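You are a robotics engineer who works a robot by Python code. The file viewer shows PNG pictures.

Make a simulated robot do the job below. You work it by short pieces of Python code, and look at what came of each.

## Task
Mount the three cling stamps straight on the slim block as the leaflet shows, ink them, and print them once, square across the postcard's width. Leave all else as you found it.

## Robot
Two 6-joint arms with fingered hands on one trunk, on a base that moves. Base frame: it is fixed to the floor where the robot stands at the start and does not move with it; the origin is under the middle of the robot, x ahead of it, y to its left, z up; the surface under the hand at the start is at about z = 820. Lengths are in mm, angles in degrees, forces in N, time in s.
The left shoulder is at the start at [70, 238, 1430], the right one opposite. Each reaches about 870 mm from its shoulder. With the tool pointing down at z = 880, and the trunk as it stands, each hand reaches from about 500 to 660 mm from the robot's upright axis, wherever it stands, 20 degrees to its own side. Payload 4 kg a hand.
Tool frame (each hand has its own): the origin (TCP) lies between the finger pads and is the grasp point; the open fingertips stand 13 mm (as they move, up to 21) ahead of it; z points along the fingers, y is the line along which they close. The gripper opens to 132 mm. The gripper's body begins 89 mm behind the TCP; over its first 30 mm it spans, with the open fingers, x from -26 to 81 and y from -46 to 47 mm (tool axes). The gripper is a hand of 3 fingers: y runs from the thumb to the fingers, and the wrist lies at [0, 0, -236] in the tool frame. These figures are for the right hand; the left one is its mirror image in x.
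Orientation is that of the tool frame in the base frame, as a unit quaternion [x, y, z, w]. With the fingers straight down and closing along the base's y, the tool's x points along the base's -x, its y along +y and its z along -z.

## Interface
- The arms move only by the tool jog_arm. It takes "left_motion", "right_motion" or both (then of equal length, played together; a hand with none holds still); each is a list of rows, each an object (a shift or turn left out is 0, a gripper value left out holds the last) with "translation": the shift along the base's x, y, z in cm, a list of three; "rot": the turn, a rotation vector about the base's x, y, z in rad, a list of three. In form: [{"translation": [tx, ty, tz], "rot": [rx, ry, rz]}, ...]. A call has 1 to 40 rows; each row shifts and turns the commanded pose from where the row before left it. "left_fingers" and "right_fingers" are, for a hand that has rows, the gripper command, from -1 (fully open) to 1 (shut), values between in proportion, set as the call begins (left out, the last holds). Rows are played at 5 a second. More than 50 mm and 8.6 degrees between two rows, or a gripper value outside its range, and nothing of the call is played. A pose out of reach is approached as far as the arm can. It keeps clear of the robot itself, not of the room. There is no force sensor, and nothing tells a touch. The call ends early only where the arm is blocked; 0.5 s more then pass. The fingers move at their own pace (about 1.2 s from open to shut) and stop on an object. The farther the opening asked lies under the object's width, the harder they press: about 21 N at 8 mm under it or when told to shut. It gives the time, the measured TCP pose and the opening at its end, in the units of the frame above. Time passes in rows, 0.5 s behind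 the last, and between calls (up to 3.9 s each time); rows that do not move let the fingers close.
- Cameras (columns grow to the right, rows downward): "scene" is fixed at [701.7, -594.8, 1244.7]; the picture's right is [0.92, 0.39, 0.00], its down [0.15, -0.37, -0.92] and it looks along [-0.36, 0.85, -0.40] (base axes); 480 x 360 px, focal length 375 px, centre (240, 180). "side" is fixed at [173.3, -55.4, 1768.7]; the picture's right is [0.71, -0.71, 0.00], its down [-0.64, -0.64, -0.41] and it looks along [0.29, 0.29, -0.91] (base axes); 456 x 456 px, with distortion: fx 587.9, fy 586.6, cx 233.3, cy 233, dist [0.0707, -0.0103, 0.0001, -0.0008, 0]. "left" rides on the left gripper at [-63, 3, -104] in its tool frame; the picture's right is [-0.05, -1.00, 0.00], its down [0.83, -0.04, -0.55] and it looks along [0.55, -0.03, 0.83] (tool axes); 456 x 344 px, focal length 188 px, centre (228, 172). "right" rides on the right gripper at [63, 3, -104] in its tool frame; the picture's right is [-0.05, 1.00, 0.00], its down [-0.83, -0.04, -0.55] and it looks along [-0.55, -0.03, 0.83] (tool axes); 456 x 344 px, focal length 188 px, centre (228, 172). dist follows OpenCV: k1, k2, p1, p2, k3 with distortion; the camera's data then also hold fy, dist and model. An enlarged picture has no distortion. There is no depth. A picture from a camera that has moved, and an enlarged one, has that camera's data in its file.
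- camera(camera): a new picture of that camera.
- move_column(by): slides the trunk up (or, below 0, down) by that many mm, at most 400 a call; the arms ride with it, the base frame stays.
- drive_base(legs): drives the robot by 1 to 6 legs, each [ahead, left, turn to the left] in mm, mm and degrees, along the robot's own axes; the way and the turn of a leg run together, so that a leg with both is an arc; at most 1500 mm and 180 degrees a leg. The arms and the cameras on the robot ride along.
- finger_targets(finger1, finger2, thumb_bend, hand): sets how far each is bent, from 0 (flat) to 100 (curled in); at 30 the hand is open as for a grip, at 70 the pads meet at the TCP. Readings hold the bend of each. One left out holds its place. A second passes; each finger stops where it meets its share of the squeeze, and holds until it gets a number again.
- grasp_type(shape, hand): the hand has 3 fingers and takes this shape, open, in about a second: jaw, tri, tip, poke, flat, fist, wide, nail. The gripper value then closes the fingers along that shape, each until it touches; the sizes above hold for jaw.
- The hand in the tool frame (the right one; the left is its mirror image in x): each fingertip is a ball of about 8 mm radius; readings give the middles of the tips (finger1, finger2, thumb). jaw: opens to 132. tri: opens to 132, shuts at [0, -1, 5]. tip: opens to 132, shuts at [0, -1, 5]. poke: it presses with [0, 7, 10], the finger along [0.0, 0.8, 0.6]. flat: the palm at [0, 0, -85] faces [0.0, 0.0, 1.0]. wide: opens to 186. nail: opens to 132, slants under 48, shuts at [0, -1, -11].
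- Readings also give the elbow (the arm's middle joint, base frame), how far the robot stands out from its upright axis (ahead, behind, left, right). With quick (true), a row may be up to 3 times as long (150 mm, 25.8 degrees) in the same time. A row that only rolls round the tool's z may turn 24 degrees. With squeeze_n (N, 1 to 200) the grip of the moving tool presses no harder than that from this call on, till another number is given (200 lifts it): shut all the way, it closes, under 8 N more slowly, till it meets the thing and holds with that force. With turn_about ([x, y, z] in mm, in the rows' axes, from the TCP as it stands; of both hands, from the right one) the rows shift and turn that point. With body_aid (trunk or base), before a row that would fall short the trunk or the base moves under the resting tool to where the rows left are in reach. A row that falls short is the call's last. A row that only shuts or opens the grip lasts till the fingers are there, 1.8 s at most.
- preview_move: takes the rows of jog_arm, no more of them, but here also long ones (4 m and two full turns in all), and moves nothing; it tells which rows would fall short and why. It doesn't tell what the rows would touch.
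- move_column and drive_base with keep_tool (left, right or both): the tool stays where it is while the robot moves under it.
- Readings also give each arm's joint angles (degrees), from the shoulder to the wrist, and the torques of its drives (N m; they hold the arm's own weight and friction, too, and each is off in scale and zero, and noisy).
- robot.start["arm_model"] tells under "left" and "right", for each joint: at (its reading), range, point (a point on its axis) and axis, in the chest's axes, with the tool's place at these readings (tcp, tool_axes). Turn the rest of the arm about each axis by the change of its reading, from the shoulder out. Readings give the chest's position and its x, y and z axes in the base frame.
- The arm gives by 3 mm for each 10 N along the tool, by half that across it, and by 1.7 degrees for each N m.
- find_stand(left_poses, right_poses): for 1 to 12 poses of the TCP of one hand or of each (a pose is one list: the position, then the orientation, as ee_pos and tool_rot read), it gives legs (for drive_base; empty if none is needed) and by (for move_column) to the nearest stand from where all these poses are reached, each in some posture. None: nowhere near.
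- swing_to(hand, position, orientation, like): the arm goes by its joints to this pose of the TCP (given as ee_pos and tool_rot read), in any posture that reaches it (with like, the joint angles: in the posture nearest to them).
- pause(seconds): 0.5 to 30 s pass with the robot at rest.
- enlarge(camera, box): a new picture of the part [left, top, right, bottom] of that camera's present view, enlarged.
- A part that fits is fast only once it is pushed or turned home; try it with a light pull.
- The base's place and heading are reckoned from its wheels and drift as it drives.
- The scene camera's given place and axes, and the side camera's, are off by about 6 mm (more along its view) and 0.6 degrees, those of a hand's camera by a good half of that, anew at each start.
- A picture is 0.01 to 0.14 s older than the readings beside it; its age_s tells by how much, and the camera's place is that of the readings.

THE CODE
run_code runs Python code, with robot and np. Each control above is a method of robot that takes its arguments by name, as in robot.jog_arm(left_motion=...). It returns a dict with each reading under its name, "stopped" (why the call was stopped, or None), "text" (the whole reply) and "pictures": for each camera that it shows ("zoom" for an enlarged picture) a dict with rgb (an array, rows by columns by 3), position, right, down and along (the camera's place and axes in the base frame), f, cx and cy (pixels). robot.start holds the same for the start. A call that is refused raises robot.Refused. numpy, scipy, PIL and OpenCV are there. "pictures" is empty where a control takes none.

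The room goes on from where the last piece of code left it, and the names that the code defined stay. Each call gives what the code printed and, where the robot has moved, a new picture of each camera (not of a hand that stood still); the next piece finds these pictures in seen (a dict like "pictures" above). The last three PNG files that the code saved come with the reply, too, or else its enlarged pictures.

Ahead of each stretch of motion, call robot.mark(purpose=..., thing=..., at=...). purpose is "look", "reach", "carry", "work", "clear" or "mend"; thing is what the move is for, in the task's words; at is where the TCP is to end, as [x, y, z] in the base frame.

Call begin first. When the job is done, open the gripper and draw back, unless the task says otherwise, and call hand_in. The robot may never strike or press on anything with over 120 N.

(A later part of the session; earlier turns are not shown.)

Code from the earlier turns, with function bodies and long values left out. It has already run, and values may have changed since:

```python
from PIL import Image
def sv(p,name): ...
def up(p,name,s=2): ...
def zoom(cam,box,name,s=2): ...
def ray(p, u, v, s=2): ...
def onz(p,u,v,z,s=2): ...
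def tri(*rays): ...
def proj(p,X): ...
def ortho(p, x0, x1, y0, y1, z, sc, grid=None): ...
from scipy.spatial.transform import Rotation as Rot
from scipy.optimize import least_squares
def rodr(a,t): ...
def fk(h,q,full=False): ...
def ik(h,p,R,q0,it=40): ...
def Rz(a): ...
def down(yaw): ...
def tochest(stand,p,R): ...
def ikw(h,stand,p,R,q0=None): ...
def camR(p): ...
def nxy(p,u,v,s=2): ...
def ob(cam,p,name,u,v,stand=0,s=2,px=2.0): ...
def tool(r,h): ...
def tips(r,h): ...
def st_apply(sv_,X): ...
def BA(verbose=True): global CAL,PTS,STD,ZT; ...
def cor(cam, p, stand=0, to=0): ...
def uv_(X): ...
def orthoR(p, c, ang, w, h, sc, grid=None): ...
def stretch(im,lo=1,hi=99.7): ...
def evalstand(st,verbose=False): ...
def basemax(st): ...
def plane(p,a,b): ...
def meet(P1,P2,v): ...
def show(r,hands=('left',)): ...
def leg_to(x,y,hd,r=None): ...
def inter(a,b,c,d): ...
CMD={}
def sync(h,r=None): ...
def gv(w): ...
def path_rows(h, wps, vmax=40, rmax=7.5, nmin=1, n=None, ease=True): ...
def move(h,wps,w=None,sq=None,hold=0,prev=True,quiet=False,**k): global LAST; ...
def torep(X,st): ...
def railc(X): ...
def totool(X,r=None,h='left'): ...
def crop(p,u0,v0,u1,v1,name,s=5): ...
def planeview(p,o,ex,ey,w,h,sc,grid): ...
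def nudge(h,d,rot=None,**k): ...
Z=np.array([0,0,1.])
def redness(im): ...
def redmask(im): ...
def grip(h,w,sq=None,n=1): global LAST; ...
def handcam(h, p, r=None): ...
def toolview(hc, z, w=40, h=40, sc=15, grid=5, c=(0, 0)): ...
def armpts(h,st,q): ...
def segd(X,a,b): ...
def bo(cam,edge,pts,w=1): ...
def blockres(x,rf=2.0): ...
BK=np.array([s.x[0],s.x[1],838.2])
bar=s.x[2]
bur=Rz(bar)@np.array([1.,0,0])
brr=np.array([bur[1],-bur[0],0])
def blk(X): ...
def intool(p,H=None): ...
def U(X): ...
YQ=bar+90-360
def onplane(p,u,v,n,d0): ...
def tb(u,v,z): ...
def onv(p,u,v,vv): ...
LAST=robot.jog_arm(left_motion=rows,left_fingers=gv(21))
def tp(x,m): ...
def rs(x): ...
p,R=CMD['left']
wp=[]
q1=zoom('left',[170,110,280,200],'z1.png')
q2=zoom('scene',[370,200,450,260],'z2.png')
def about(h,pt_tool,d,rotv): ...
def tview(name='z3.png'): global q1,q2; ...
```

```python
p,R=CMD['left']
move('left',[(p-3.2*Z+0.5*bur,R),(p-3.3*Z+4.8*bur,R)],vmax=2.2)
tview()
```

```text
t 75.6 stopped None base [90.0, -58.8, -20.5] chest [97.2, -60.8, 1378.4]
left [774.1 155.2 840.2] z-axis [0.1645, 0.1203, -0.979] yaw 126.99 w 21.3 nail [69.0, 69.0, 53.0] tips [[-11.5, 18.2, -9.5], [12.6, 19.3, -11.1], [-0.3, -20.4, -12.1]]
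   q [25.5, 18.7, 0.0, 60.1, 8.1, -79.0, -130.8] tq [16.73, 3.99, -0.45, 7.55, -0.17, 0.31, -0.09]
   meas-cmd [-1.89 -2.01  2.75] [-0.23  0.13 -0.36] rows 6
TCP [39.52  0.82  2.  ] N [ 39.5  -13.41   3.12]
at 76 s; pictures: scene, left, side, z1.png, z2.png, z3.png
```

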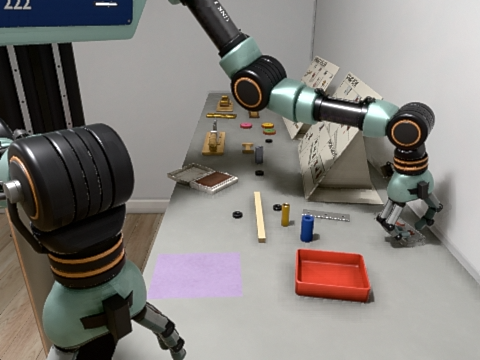

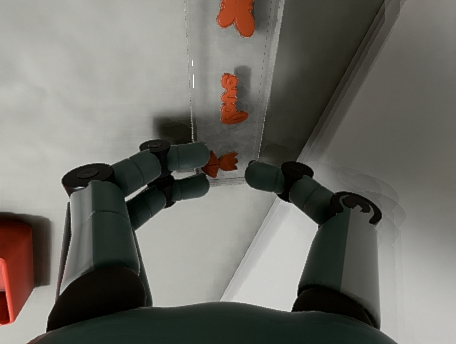

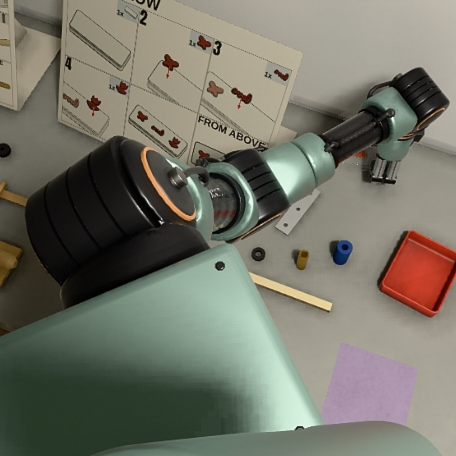

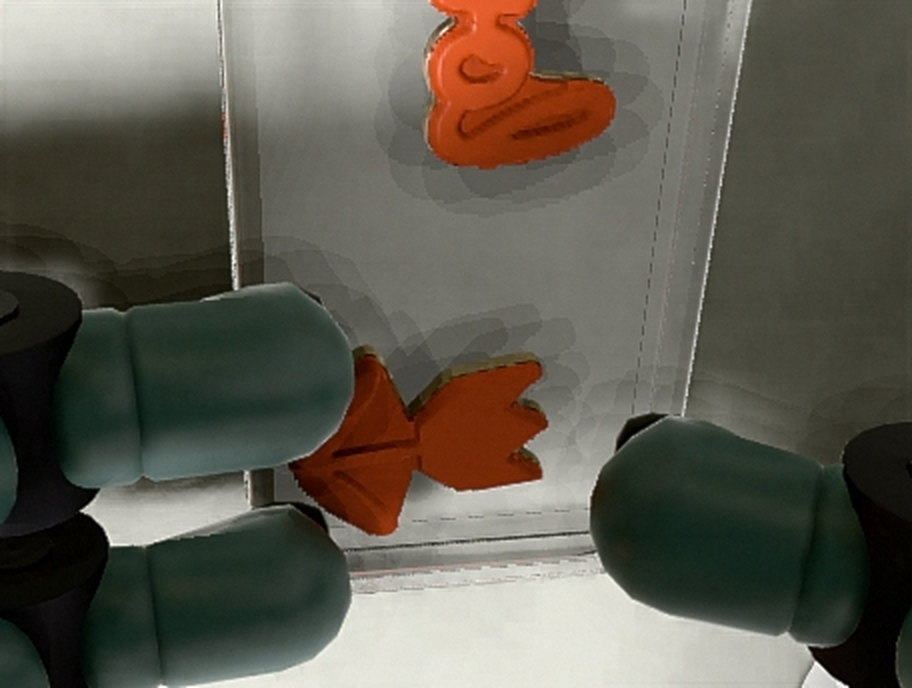

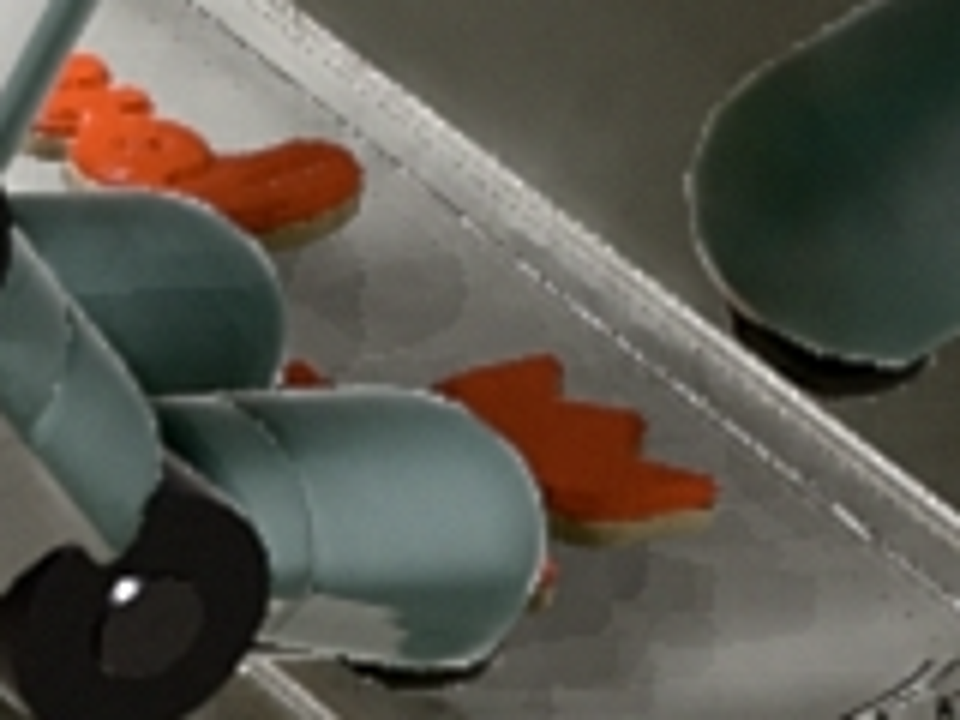

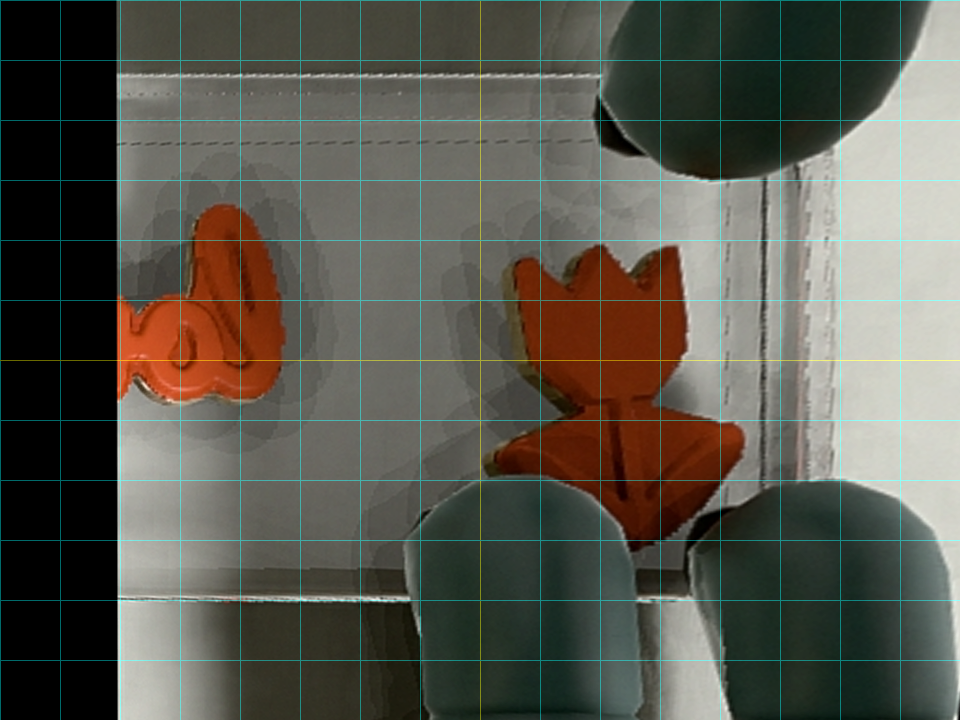

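```python
hcq=cor('left',q1,1,1); scq=cor('scene',q2,0,1)
def cr(u,v,u0=300,v0=240,s=3): return (u0+u/s,v0+v/s)
# local ties from the word's "l" tip, known from the side view
Ltip=BK+8.0*brr+10.2*bur+2.5*Z
print('scene l tip',blk(onz(scq,*cr(362,178),840.7)),'hand l tip',blk(onz(hcq,615,107,840.7)))
hcq['position']=hcq['position']-1.75*brr-2.6*bur
obs=[(scq,cr(557,358),(-6.3,12.3,-0.2)),(scq,cr(640,416),(0,12.7,-0.2)),(scq,cr(717,487),(6.4,12.3,-0.3)),(scq,cr(300,362),(-10.4,-4.5,0)),
     (hcq,(541,365),(-6.3,12.3,-0.2)),(hcq,(548,422),(0,12.7,-0.2)),(hcq,(541,478),(6.4,12.3,-0.2)),(hcq,(385,535),(10.5,-4.5,-0.2)),(hcq,(368,358),(-10.6,-4.5,-0.8))]
s=least_squares(rs,[39,-5,4,0,0.2,0.1]); x=s.x; print(x[:3],np.degrees(x[3:]),s.cost)
for n,m in dict(Ltip=(-10.7,-4.7,-3),Rtip=(10.7,-4.7,-3),TR=(6.5,12.6,-3),TLtop=(-6.5,12.6,0),TCtop=(0,12.6,0),bl=(-5,6,0),apex=(0,-12.7,-3),Ledge=(-7,-8.3,-3)).items(): print(n,blk(tp(x,np.array(m,float))))
pT,RT=tool(LAST,'left'); pT=pT-1.75*brr-2.6*bur
for nm,a,xx in (('thumb nail',cr(830,396),4.8),('f2 nail',cr(440,686),16.6)):
    o,d=ray(scq,*a); n=RT[:,0]; X=o+d*(((pT+xx*n)-o)@n)/(d@n); print(nm,blk(X),RT.T@(X-pT))
```

```text
scene l tip [7.54 9.07 2.5 ] hand l tip [ 8.7 13.1  2.5]
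[38.51 -6.23  4.9 ] [-3.79  3.71  6.42] 1.5939036639886492
Ltip [ 28.26 -12.27   2.93]
Rtip [49.48 -9.92  1.47]
TR [43.34  6.77  0.68]
TLtop [30.63  5.56  4.55]
TCtop [37.08  6.27  4.11]
bl [32.87 -0.82  4.86]
apex [ 39.78 -19.03   2.7 ]
Ledge [ 32.34 -15.43   2.9 ]
thumb nail [42.57 12.92  7.67] [  4.8  -15.55  -2.54]
f2 nail [ 54.36 -19.98   0.83] [16.6  18.05 -2.51]
at 76 s; pictures: none, as the robot has not moved
```

```python
grip('left',9,sq=3,n=2)
tview()
```

```text
t 76.8 stopped None base [90.0, -58.8, -20.5] chest [97.3, -60.8, 1378.4]
left [774.  154.9 839.8] z-axis [0.1645, 0.1203, -0.979] yaw 126.99 w 9.4 nail [73.0, 73.0, 57.0] tips [[-12.2, 11.9, -11.4], [11.6, 12.2, -11.0], [0.2, -15.0, -11.7]]
   q [25.5, 18.6, 0.0, 60.1, 8.1, -78.9, -130.8] tq [16.37, 4.67, -0.26, 8.08, -0.13, 0.18, -0.05]
   meas-cmd [-1.99 -2.31  2.35]
TCP [39.7   0.56  1.6 ] N [ 39.68 -13.67   2.72]
at 77 s; pictures: scene, left, side, z1.png, z2.png, z3.png
```

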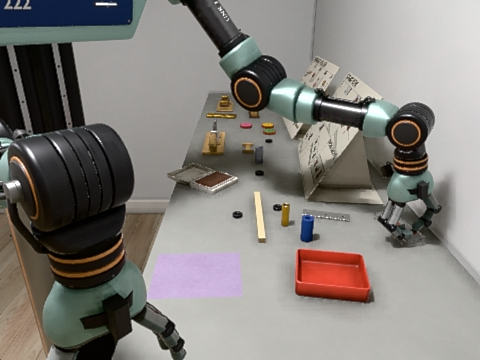

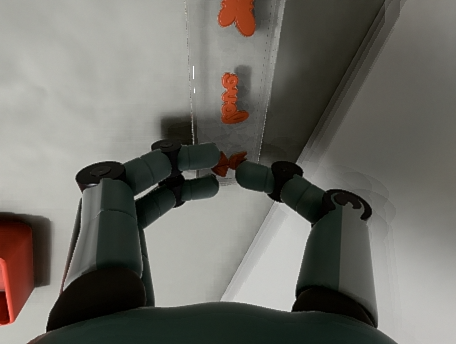

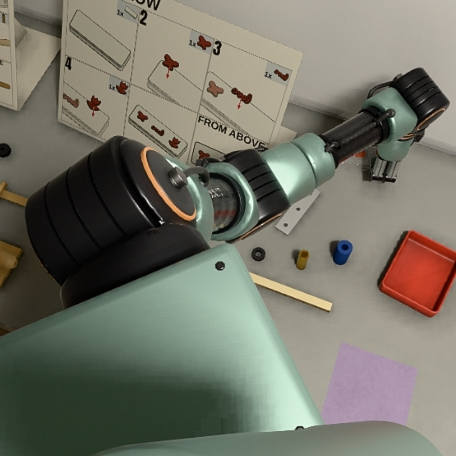

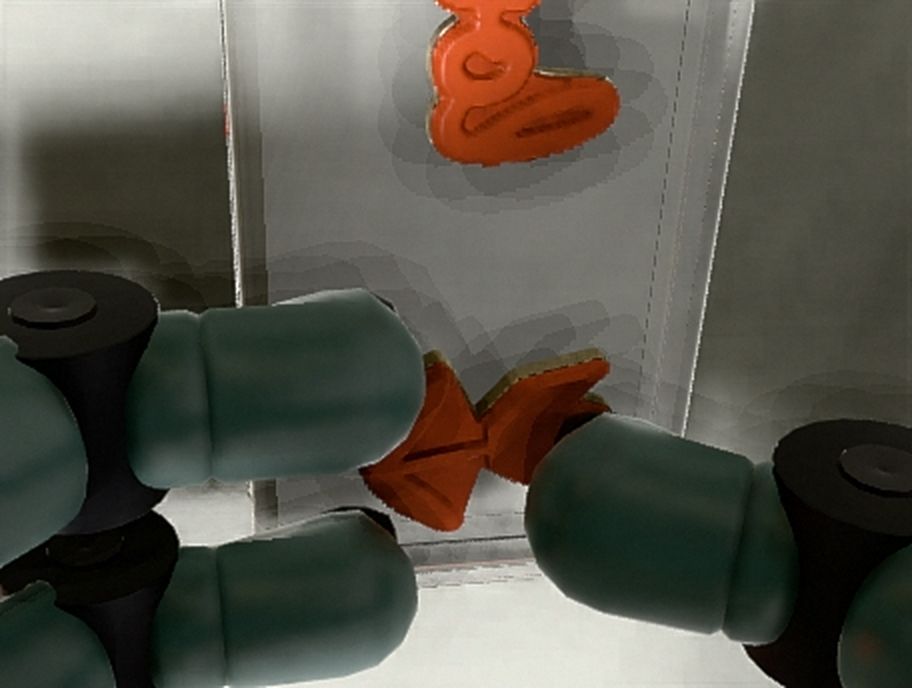

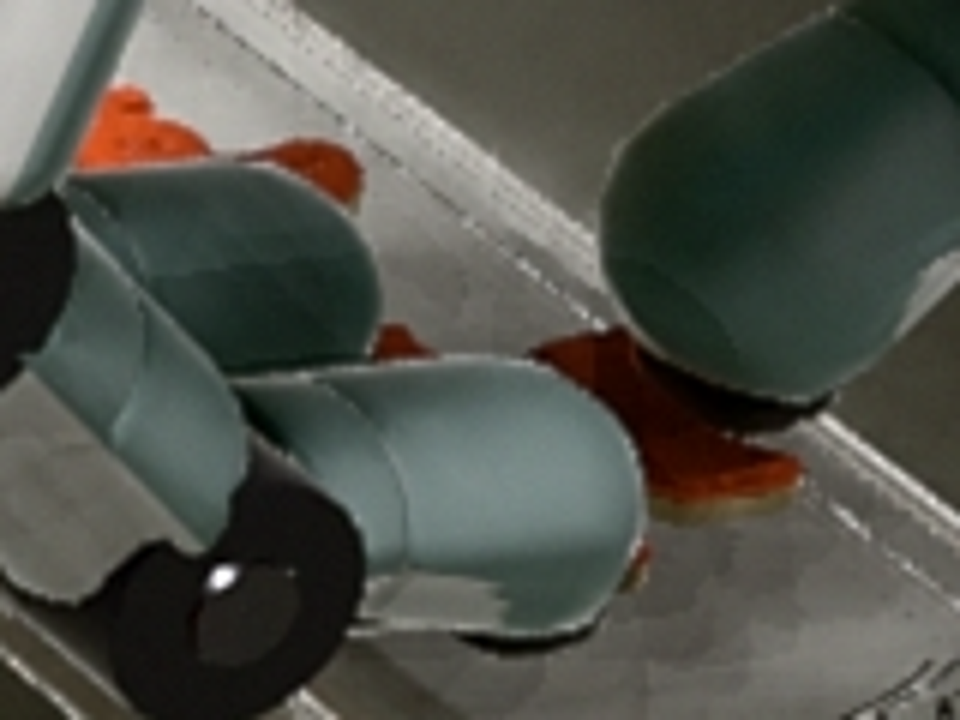

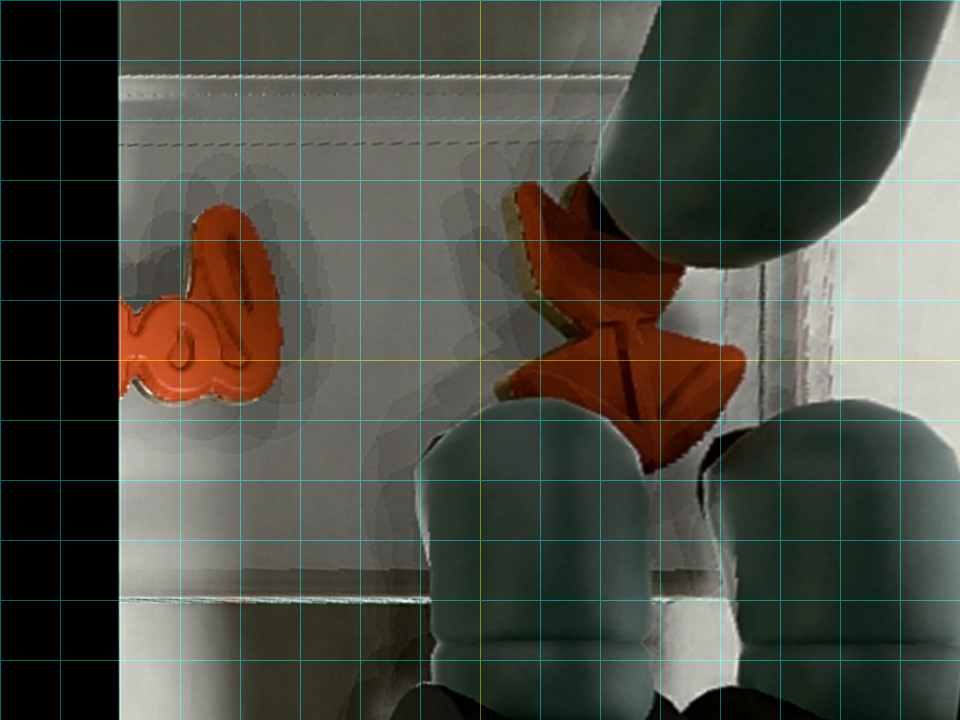

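```python
p,R=CMD['left']; pt=np.array([0.5,-2.5,-3.]); N=p+R@pt
R2=Rz(-8.3)@rodr(brr,np.radians(-3.5))@R
move('left',[(N-0.4*brr-0.5*bur-0.3*Z-R2@pt,R2)],rmax=2.5)
tview()
```

```text
t 78.4 stopped None base [90.0, -58.8, -20.5] chest [97.3, -60.8, 1378.4]
left [773.3 156.2 840. ] z-axis [0.1248, 0.0699, -0.9897] yaw 118.74 w 9.8 nail [72.0, 72.0, 57.0] tips [[-12.2, 11.9, -11.4], [11.7, 13.6, -11.1], [0.2, -15.0, -11.7]]
   q [27.0, 19.9, 0.0, 57.7, 12.4, -79.9, -140.9] tq [17.31, 5.18, -0.22, 7.59, 0.0, 0.16, -0.09]
   meas-cmd [-1.78 -1.19  2.73] [-0.03  0.3  -0.27] rows 6
TCP [38.24  0.78  1.8 ] N [ 36.21 -13.2    3.8 ]
at 78 s; pictures: scene, left, side, z1.png, z2.png, z3.png
```

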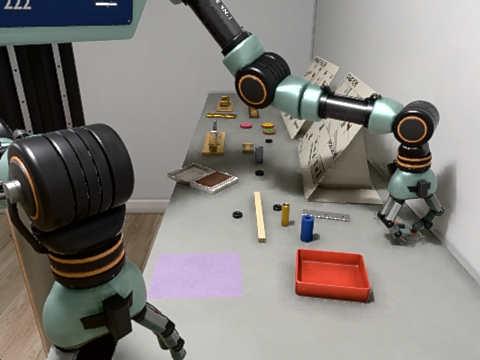

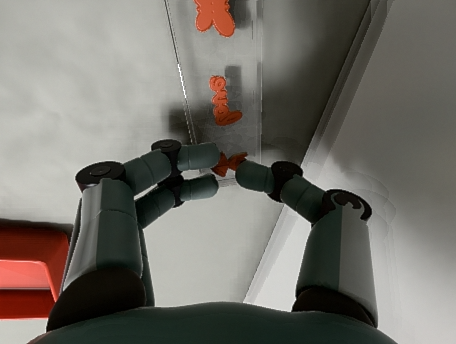

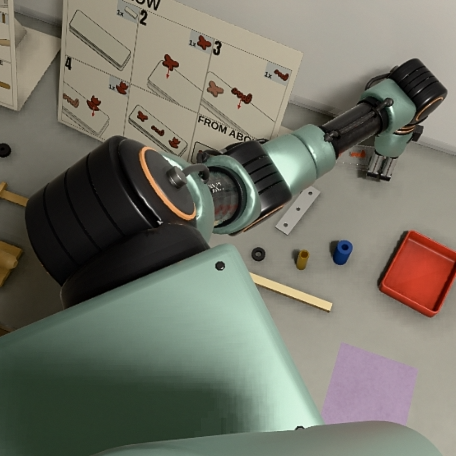

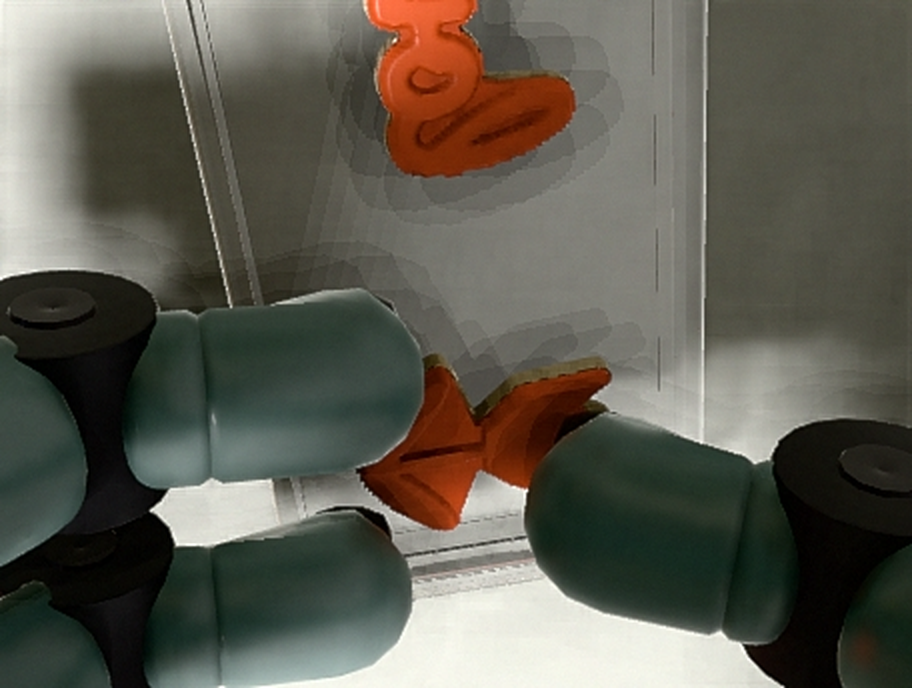

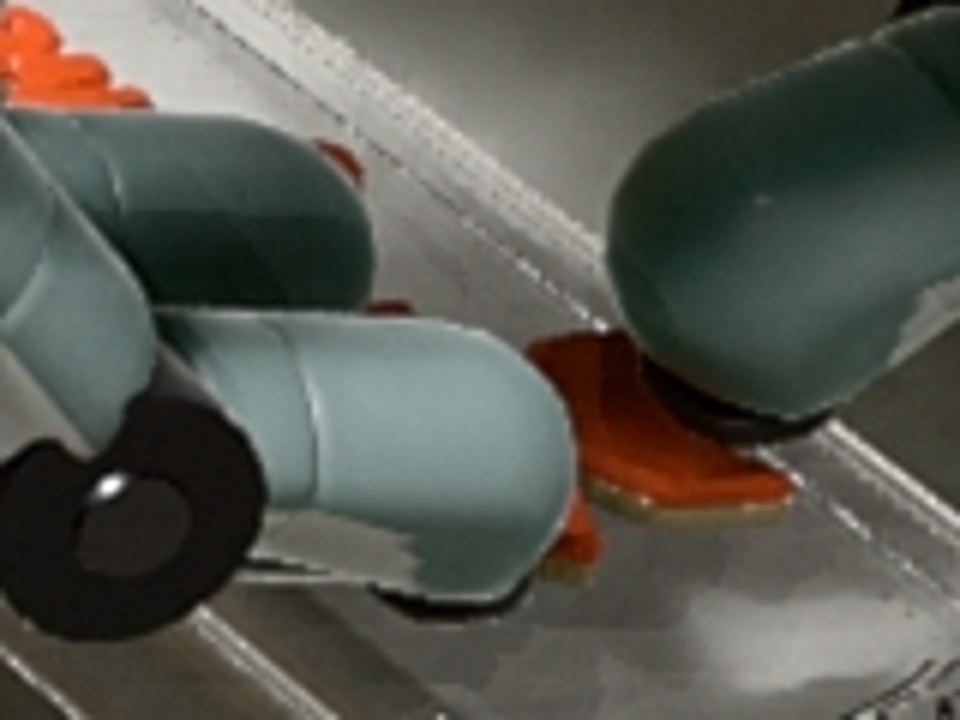

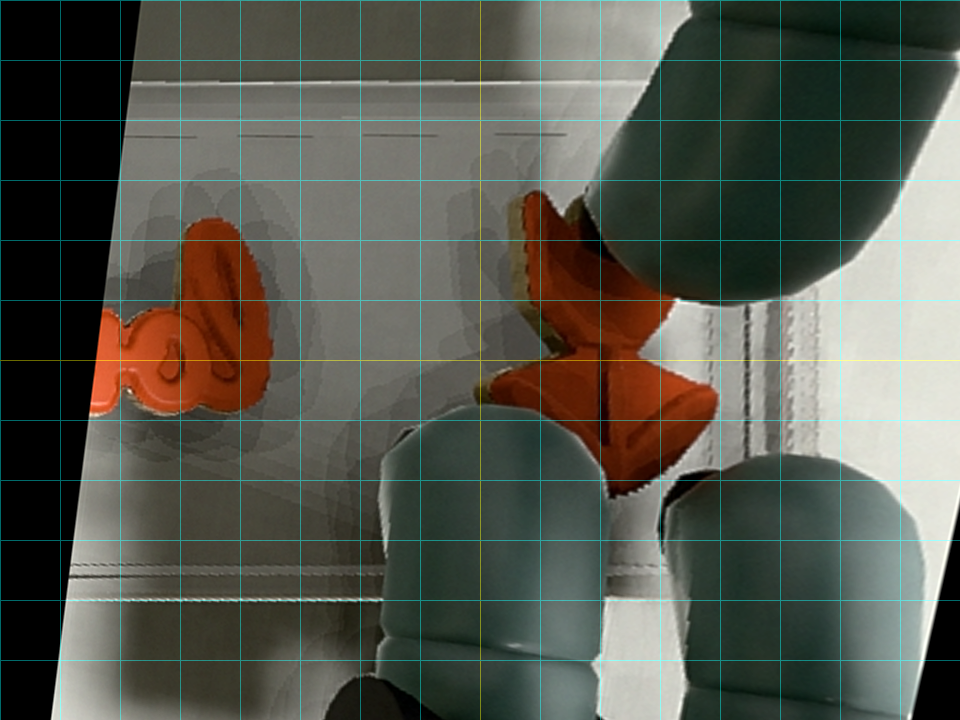

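```python
robot.mark(purpose='work',thing='tulip stamp',at=[773,156,837])
nudge('left',-3.8*Z+0.3*bur,rot=[0,0,0.7],vmax=1.3)
tview()
```

```text
t 79.4 stopped None base [90.0, -58.8, -20.5] chest [95.4, -60.3, 1377.9]
left [775.7 155.7 837.4] z-axis [0.1308, 0.0737, -0.9887] yaw 119.41 w 10.2 nail [72.0, 72.0, 57.0] tips [[-12.2, 11.9, -11.4], [11.7, 13.6, -11.1], [0.2, -15.0, -11.7]]
   q [27.2, 19.7, 0.0, 56.9, 11.9, -78.9, -140.3] tq [15.06, 4.98, -0.27, 6.82, 0.0, 0.22, -0.11]
   meas-cmd [ 0.38 -1.87  3.93] [ 0.1  -0.1  -0.31] rows 5
TCP [40.09  2.4  -0.8 ] N [ 38.21 -11.62   1.1 ]
at 79 s; pictures: scene, side, z1.png, z2.png, z3.png
```

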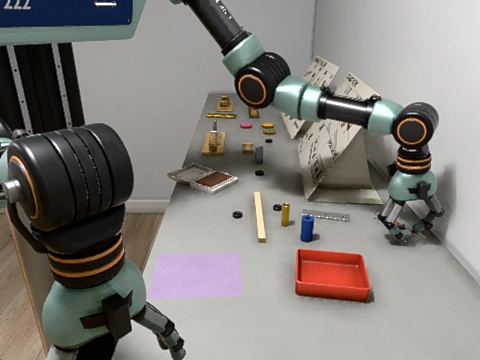

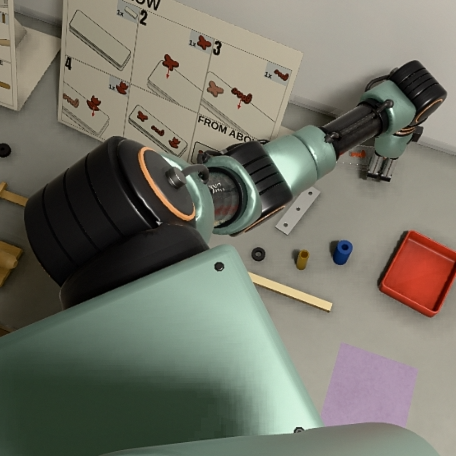

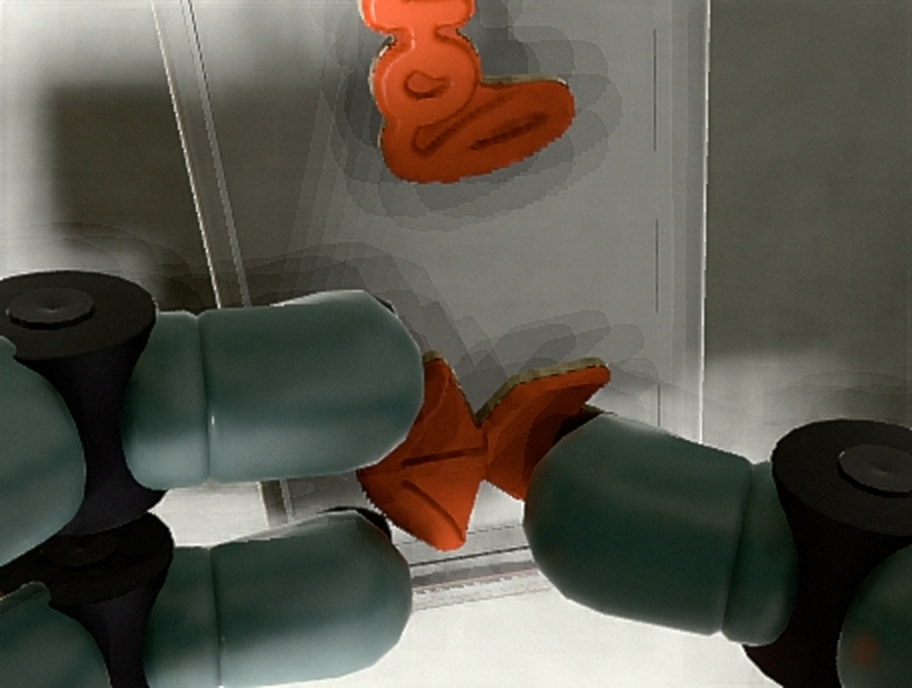

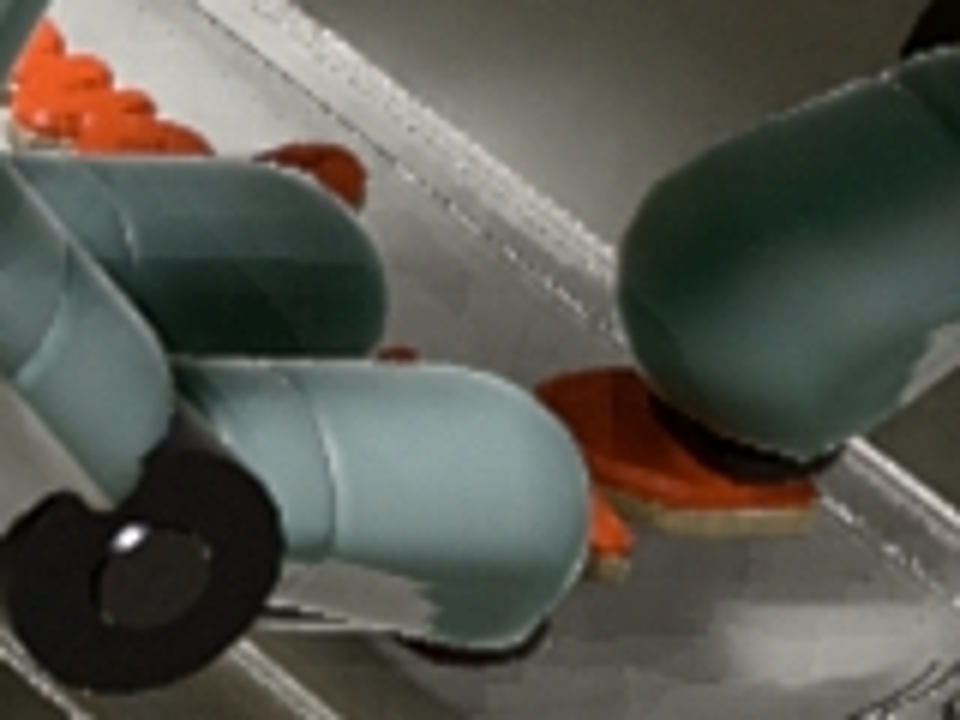

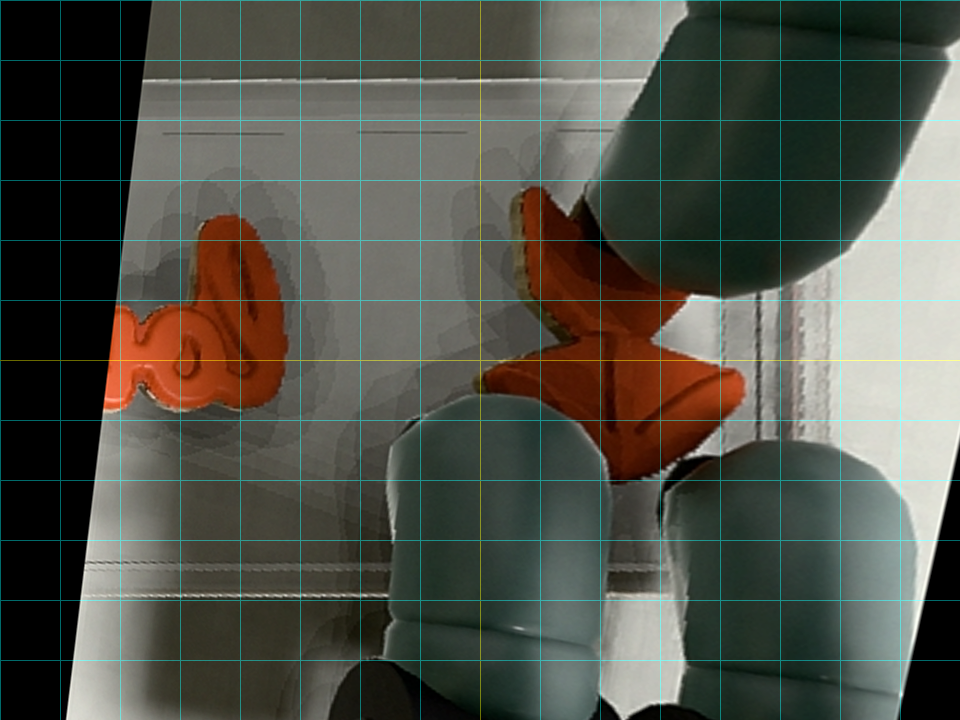

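```python
nudge('left',-1.5*Z)
grip('left',17,sq=5,n=2)
tview()
```

```text
t 79.9 stopped None base [90.0, -58.8, -20.5] chest [95.0, -60.6, 1377.9]
left [776.1 155.9 837.5] z-axis [0.1318, 0.0754, -0.9884] yaw 119.41 w 10.3 nail [72.0, 72.0, 57.0] tips [[-11.4, 12.4, -10.6], [11.7, 13.6, -11.1], [0.4, -13.1, -12.5]]
   q [27.2, 19.7, 0.0, 56.7, 11.9, -78.7, -140.4] tq [14.74, 4.05, -0.3, 5.52, -0.12, 0.12, -0.07]
   meas-cmd [ 0.78 -1.67  5.53] [ 0.2  -0.16 -0.3 ] rows 1
t 81.0 stopped None base [90.1, -58.8, -20.5] chest [95.5, -60.3, 1377.8]
left [776.6 155.8 836.4] z-axis [0.1308, 0.0737, -0.9887] yaw 119.41 w 18.6 nail [70.0, 71.0, 54.0] tips [[-11.6, 16.7, -11.5], [12.9, 16.7, -10.7], [0.1, -18.6, -10.6]]
   q [27.4, 19.8, 0.0, 56.6, 12.0, -78.7, -140.5] tq [13.65, 3.86, -0.33, 5.09, 0.21, -0.47, -0.11]
   meas-cmd [ 1.28 -1.77  4.43]
TCP [40.55  3.18 -1.8 ] N [ 38.68 -10.84   0.1 ]
at 81 s; pictures: scene, left, side, z1.png, z2.png, z3.png
```

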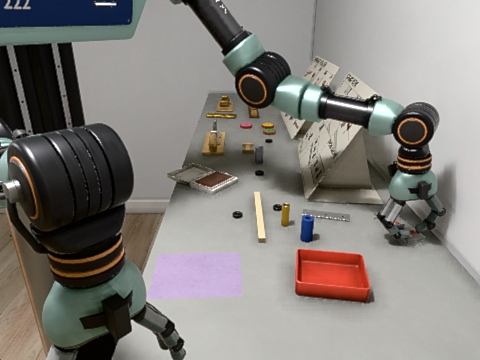

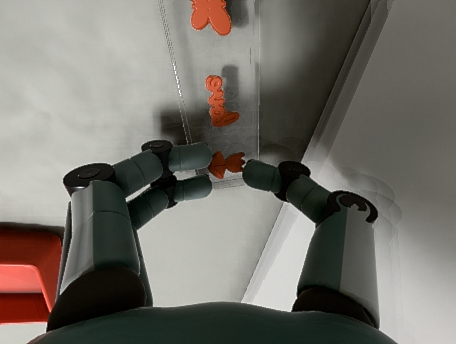

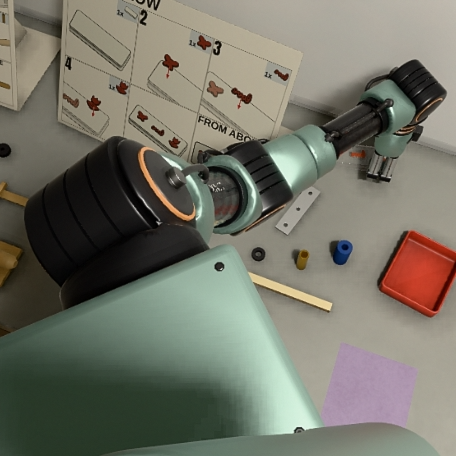

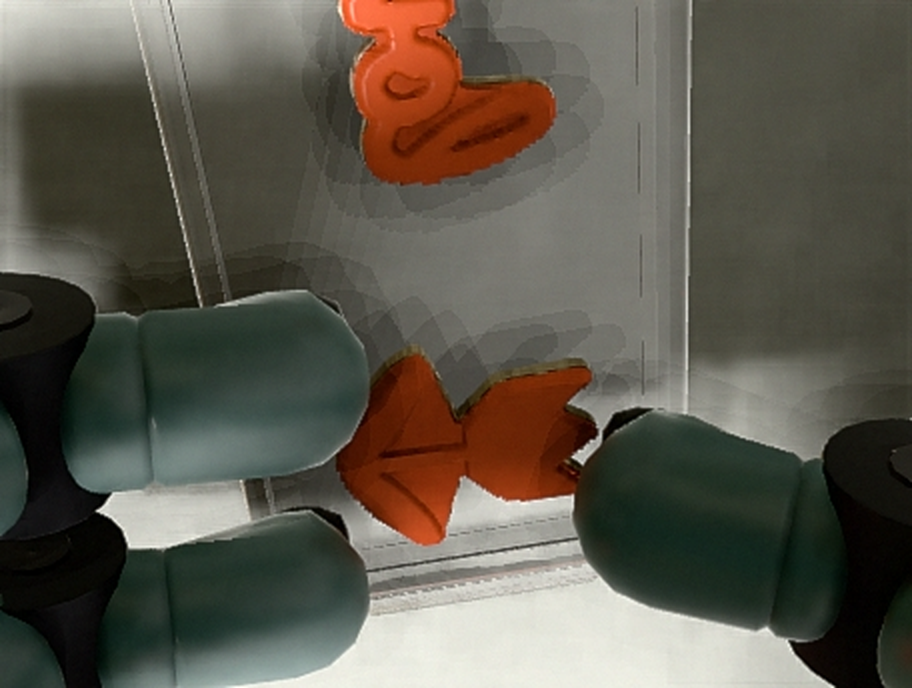

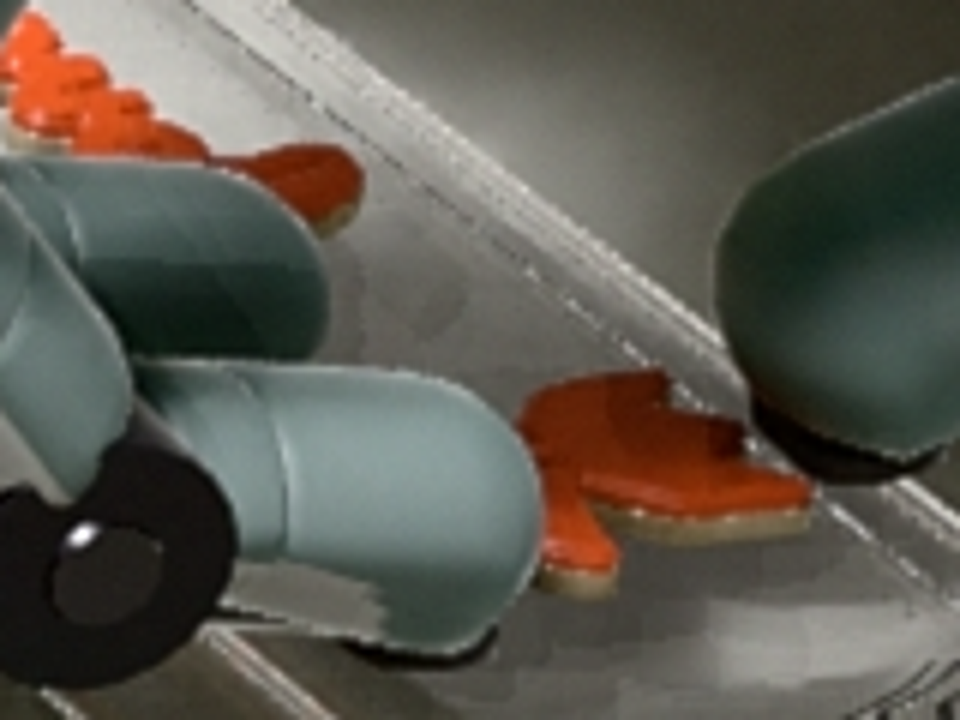

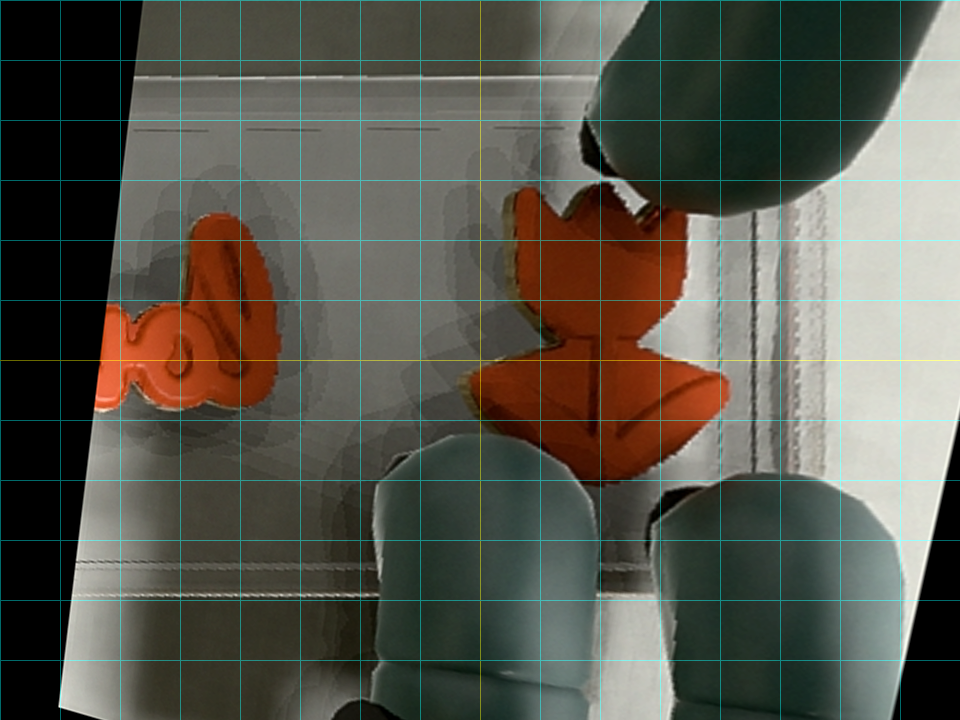

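```python
p,R=CMD['left']
robot.mark(purpose='clear',thing='tulip stamp',at=[772,156,868])
Rk=rodr(brr,np.radians(7))@down(YQ)
move('left',[(p+1.0*bur+9*Z,R),(p-1*bur+34*Z,Rk)],vmax=7)
m5=zoom('left',[150,0,310,200],'z1.png')
Image.fromarray(orthoR(cor('left',m5,1,1),BK+2.9*Z,bar,130,56,8,5)).save('z1.png')
BEFORE=m5
```

```text
t 82.8 stopped None base [90.0, -58.8, -20.5] chest [95.9, -62.6, 1378.4]
left [773.2 154.9 868.2] z-axis [0.0955, 0.0749, -0.9926] yaw 126.81 w 18.3 nail [70.0, 70.0, 55.0] tips [[-12.4, 17.3, -11.2], [12.9, 16.7, -10.7], [0.7, -17.9, -11.9]]
   q [27.7, 20.8, 0.0, 61.8, 13.2, -86.4, -132.5] tq [17.59, 5.21, -0.33, 7.77, -0.05, 0.03, -0.05]
   meas-cmd [-1.33 -2.06  2.23] [ 0.11  0.12 -0.2 ] rows 7
at 83 s; pictures: scene, left, side, z1.png
```

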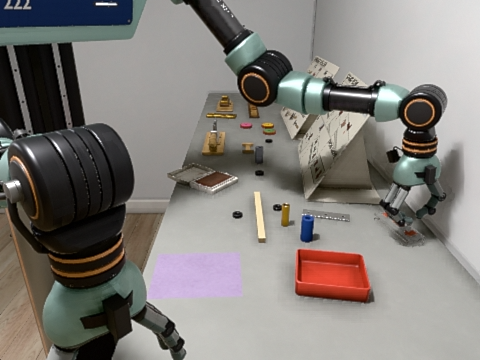

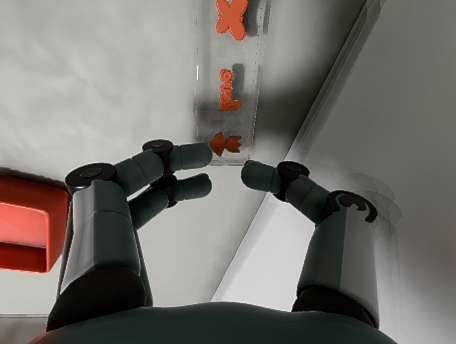

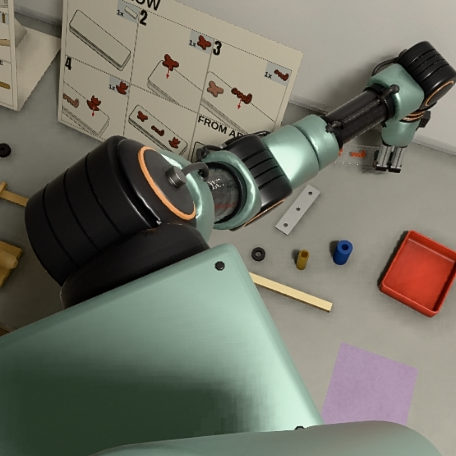

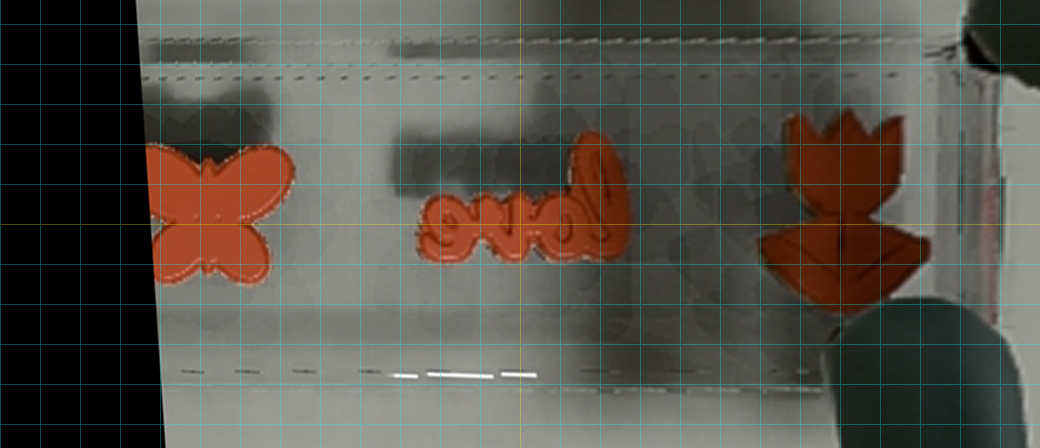

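```python
OFFQ=1.5*brr+2.0*bur   # reading minus truth at this yaw
def tipgoal(r,u,z,tip=(0,7,10)):
    return BK+r*brr+u*bur+z*Z+OFFQ+np.array([1.2,1.5,0])-Rk@np.array(tip,float)
g=tipgoal(-40.6,0,20); print(g,blk(g))
robot.mark(purpose='reach',thing='butterfly stamp',at=[float(x) for x in g])
move('left',[(g,Rk)],vmax=18)
LAST=robot.grasp_type(shape='poke',hand='left'); show(LAST)
m5=zoom('left',[150,90,310,250],'z1.png'); m2=zoom('scene',[350,175,430,235],'z2.png')
```

```text
[733.47 223.63 868.98] [-39.58   9.59  30.78]
t 84.7 stopped None base [90.0, -58.8, -20.5] chest [95.8, -62.2, 1378.4]
left [732.  220.3 870.8] z-axis [0.0955, 0.0749, -0.9926] yaw 126.81 w 18.3 nail [70.0, 70.0, 55.0] tips [[-12.4, 17.3, -11.2], [12.9, 16.7, -10.7], [0.7, -17.9, -11.9]]
   q [15.8, 30.8, 0.0, 73.9, 24.3, -87.3, -131.1] tq [13.89, 7.45, -0.35, 7.36, 0.0, -0.05, -0.11]
   meas-cmd [-1.47 -3.33  1.82] [ 0.11  0.12 -0.2 ] rows 7
t 86.3 stopped None base [90.0, -58.8, -20.5] chest [95.8, -62.2, 1378.4]
left [732.  220.6 871.3] z-axis [0.0964, 0.0722, -0.9927] yaw 126.82 w 0.4 poke [73.0, 73.0, 100.0] tips [[-11.9, 15.4, -17.8], [11.7, 13.0, -18.4], [0.2, 26.1, -14.9]]
   q [15.9, 30.9, 0.0, 74.0, 24.3, -87.4, -131.1] tq [13.47, 7.15, -0.39, 7.44, -0.05, 0.07, -0.05]
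at 86 s; pictures: scene, left, side, z1.png, z2.png
```

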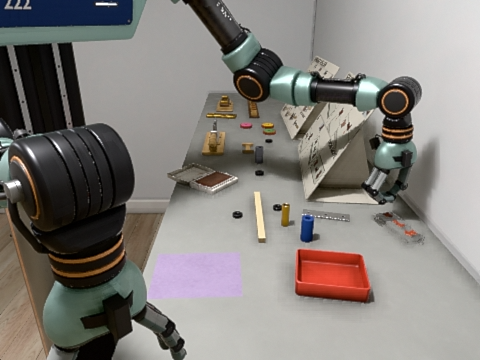

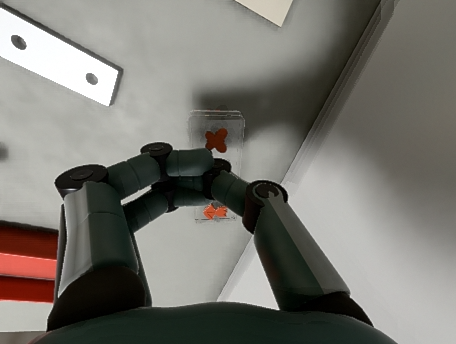

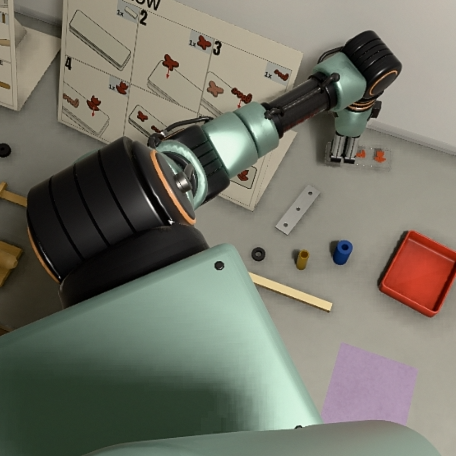

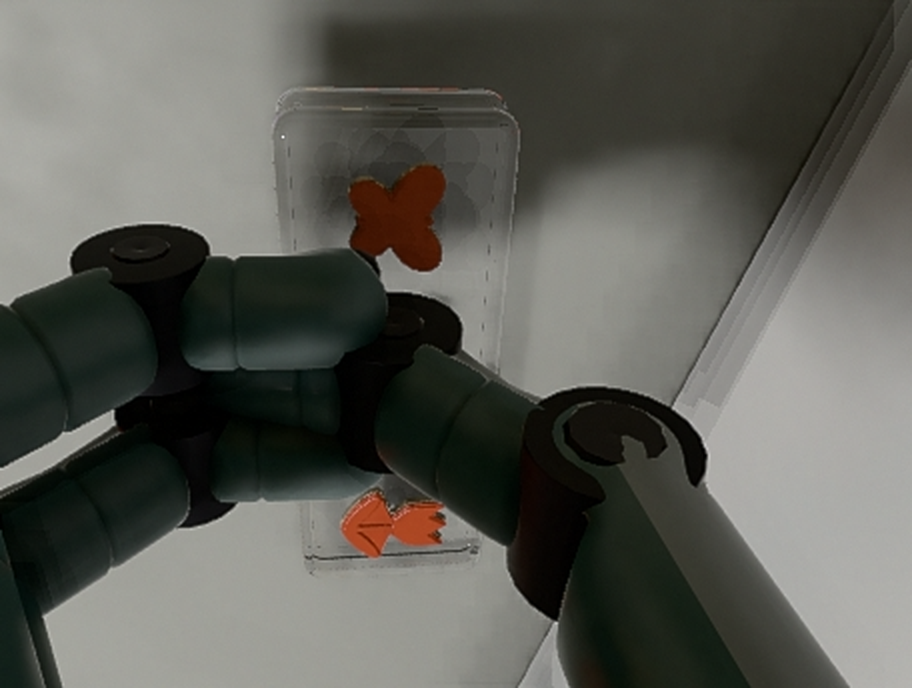

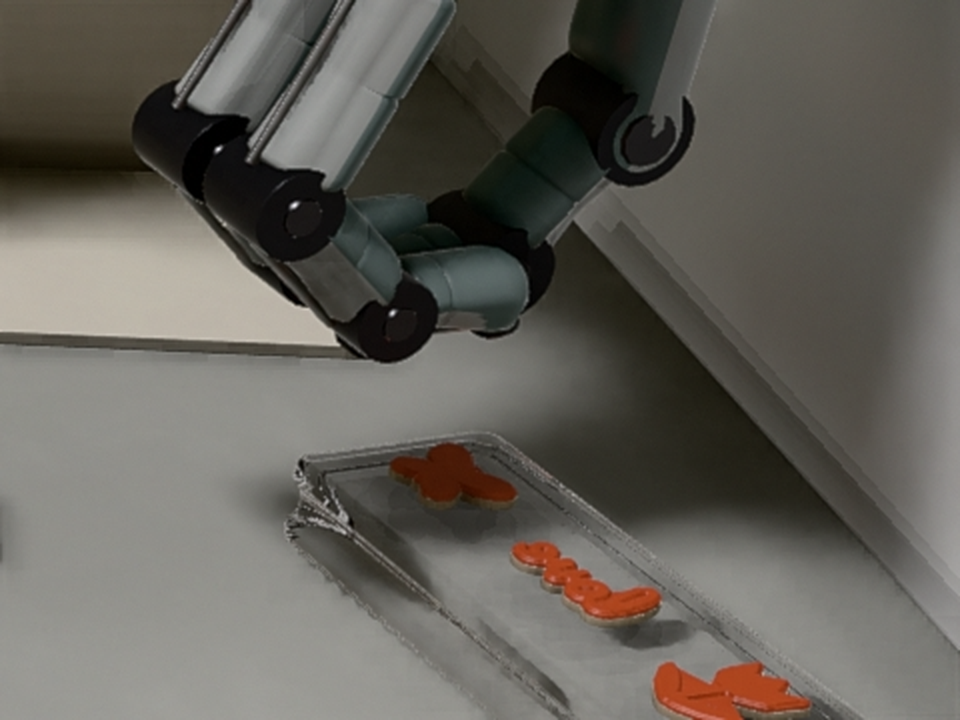

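```python
nudge('left',-6*Z,w=132,sq=200,vmax=2)
m5=zoom('left',[150,90,310,250],'z1.png'); m2=zoom('scene',[350,175,430,235],'z2.png')
```

```text
t 87.6 stopped None base [90.0, -58.8, -20.5] chest [95.8, -62.2, 1378.4]
left [732.5 222.1 865.1] z-axis [0.0964, 0.0722, -0.9927] yaw 126.82 w 0.4 poke [73.0, 74.0, 100.0] tips [[-11.6, 15.5, -20.7], [12.0, 14.9, -21.2], [0.5, 27.9, -17.2]]
   q [16.0, 30.6, 0.0, 72.8, 24.0, -86.4, -131.5] tq [12.7, 7.0, -0.25, 7.87, -0.03, 0.16, -0.02]
   meas-cmd [-0.97 -1.53  2.12] [-0.05  0.07 -0.2 ] rows 5
at 88 s; pictures: scene, left, side, z1.png, z2.png
```

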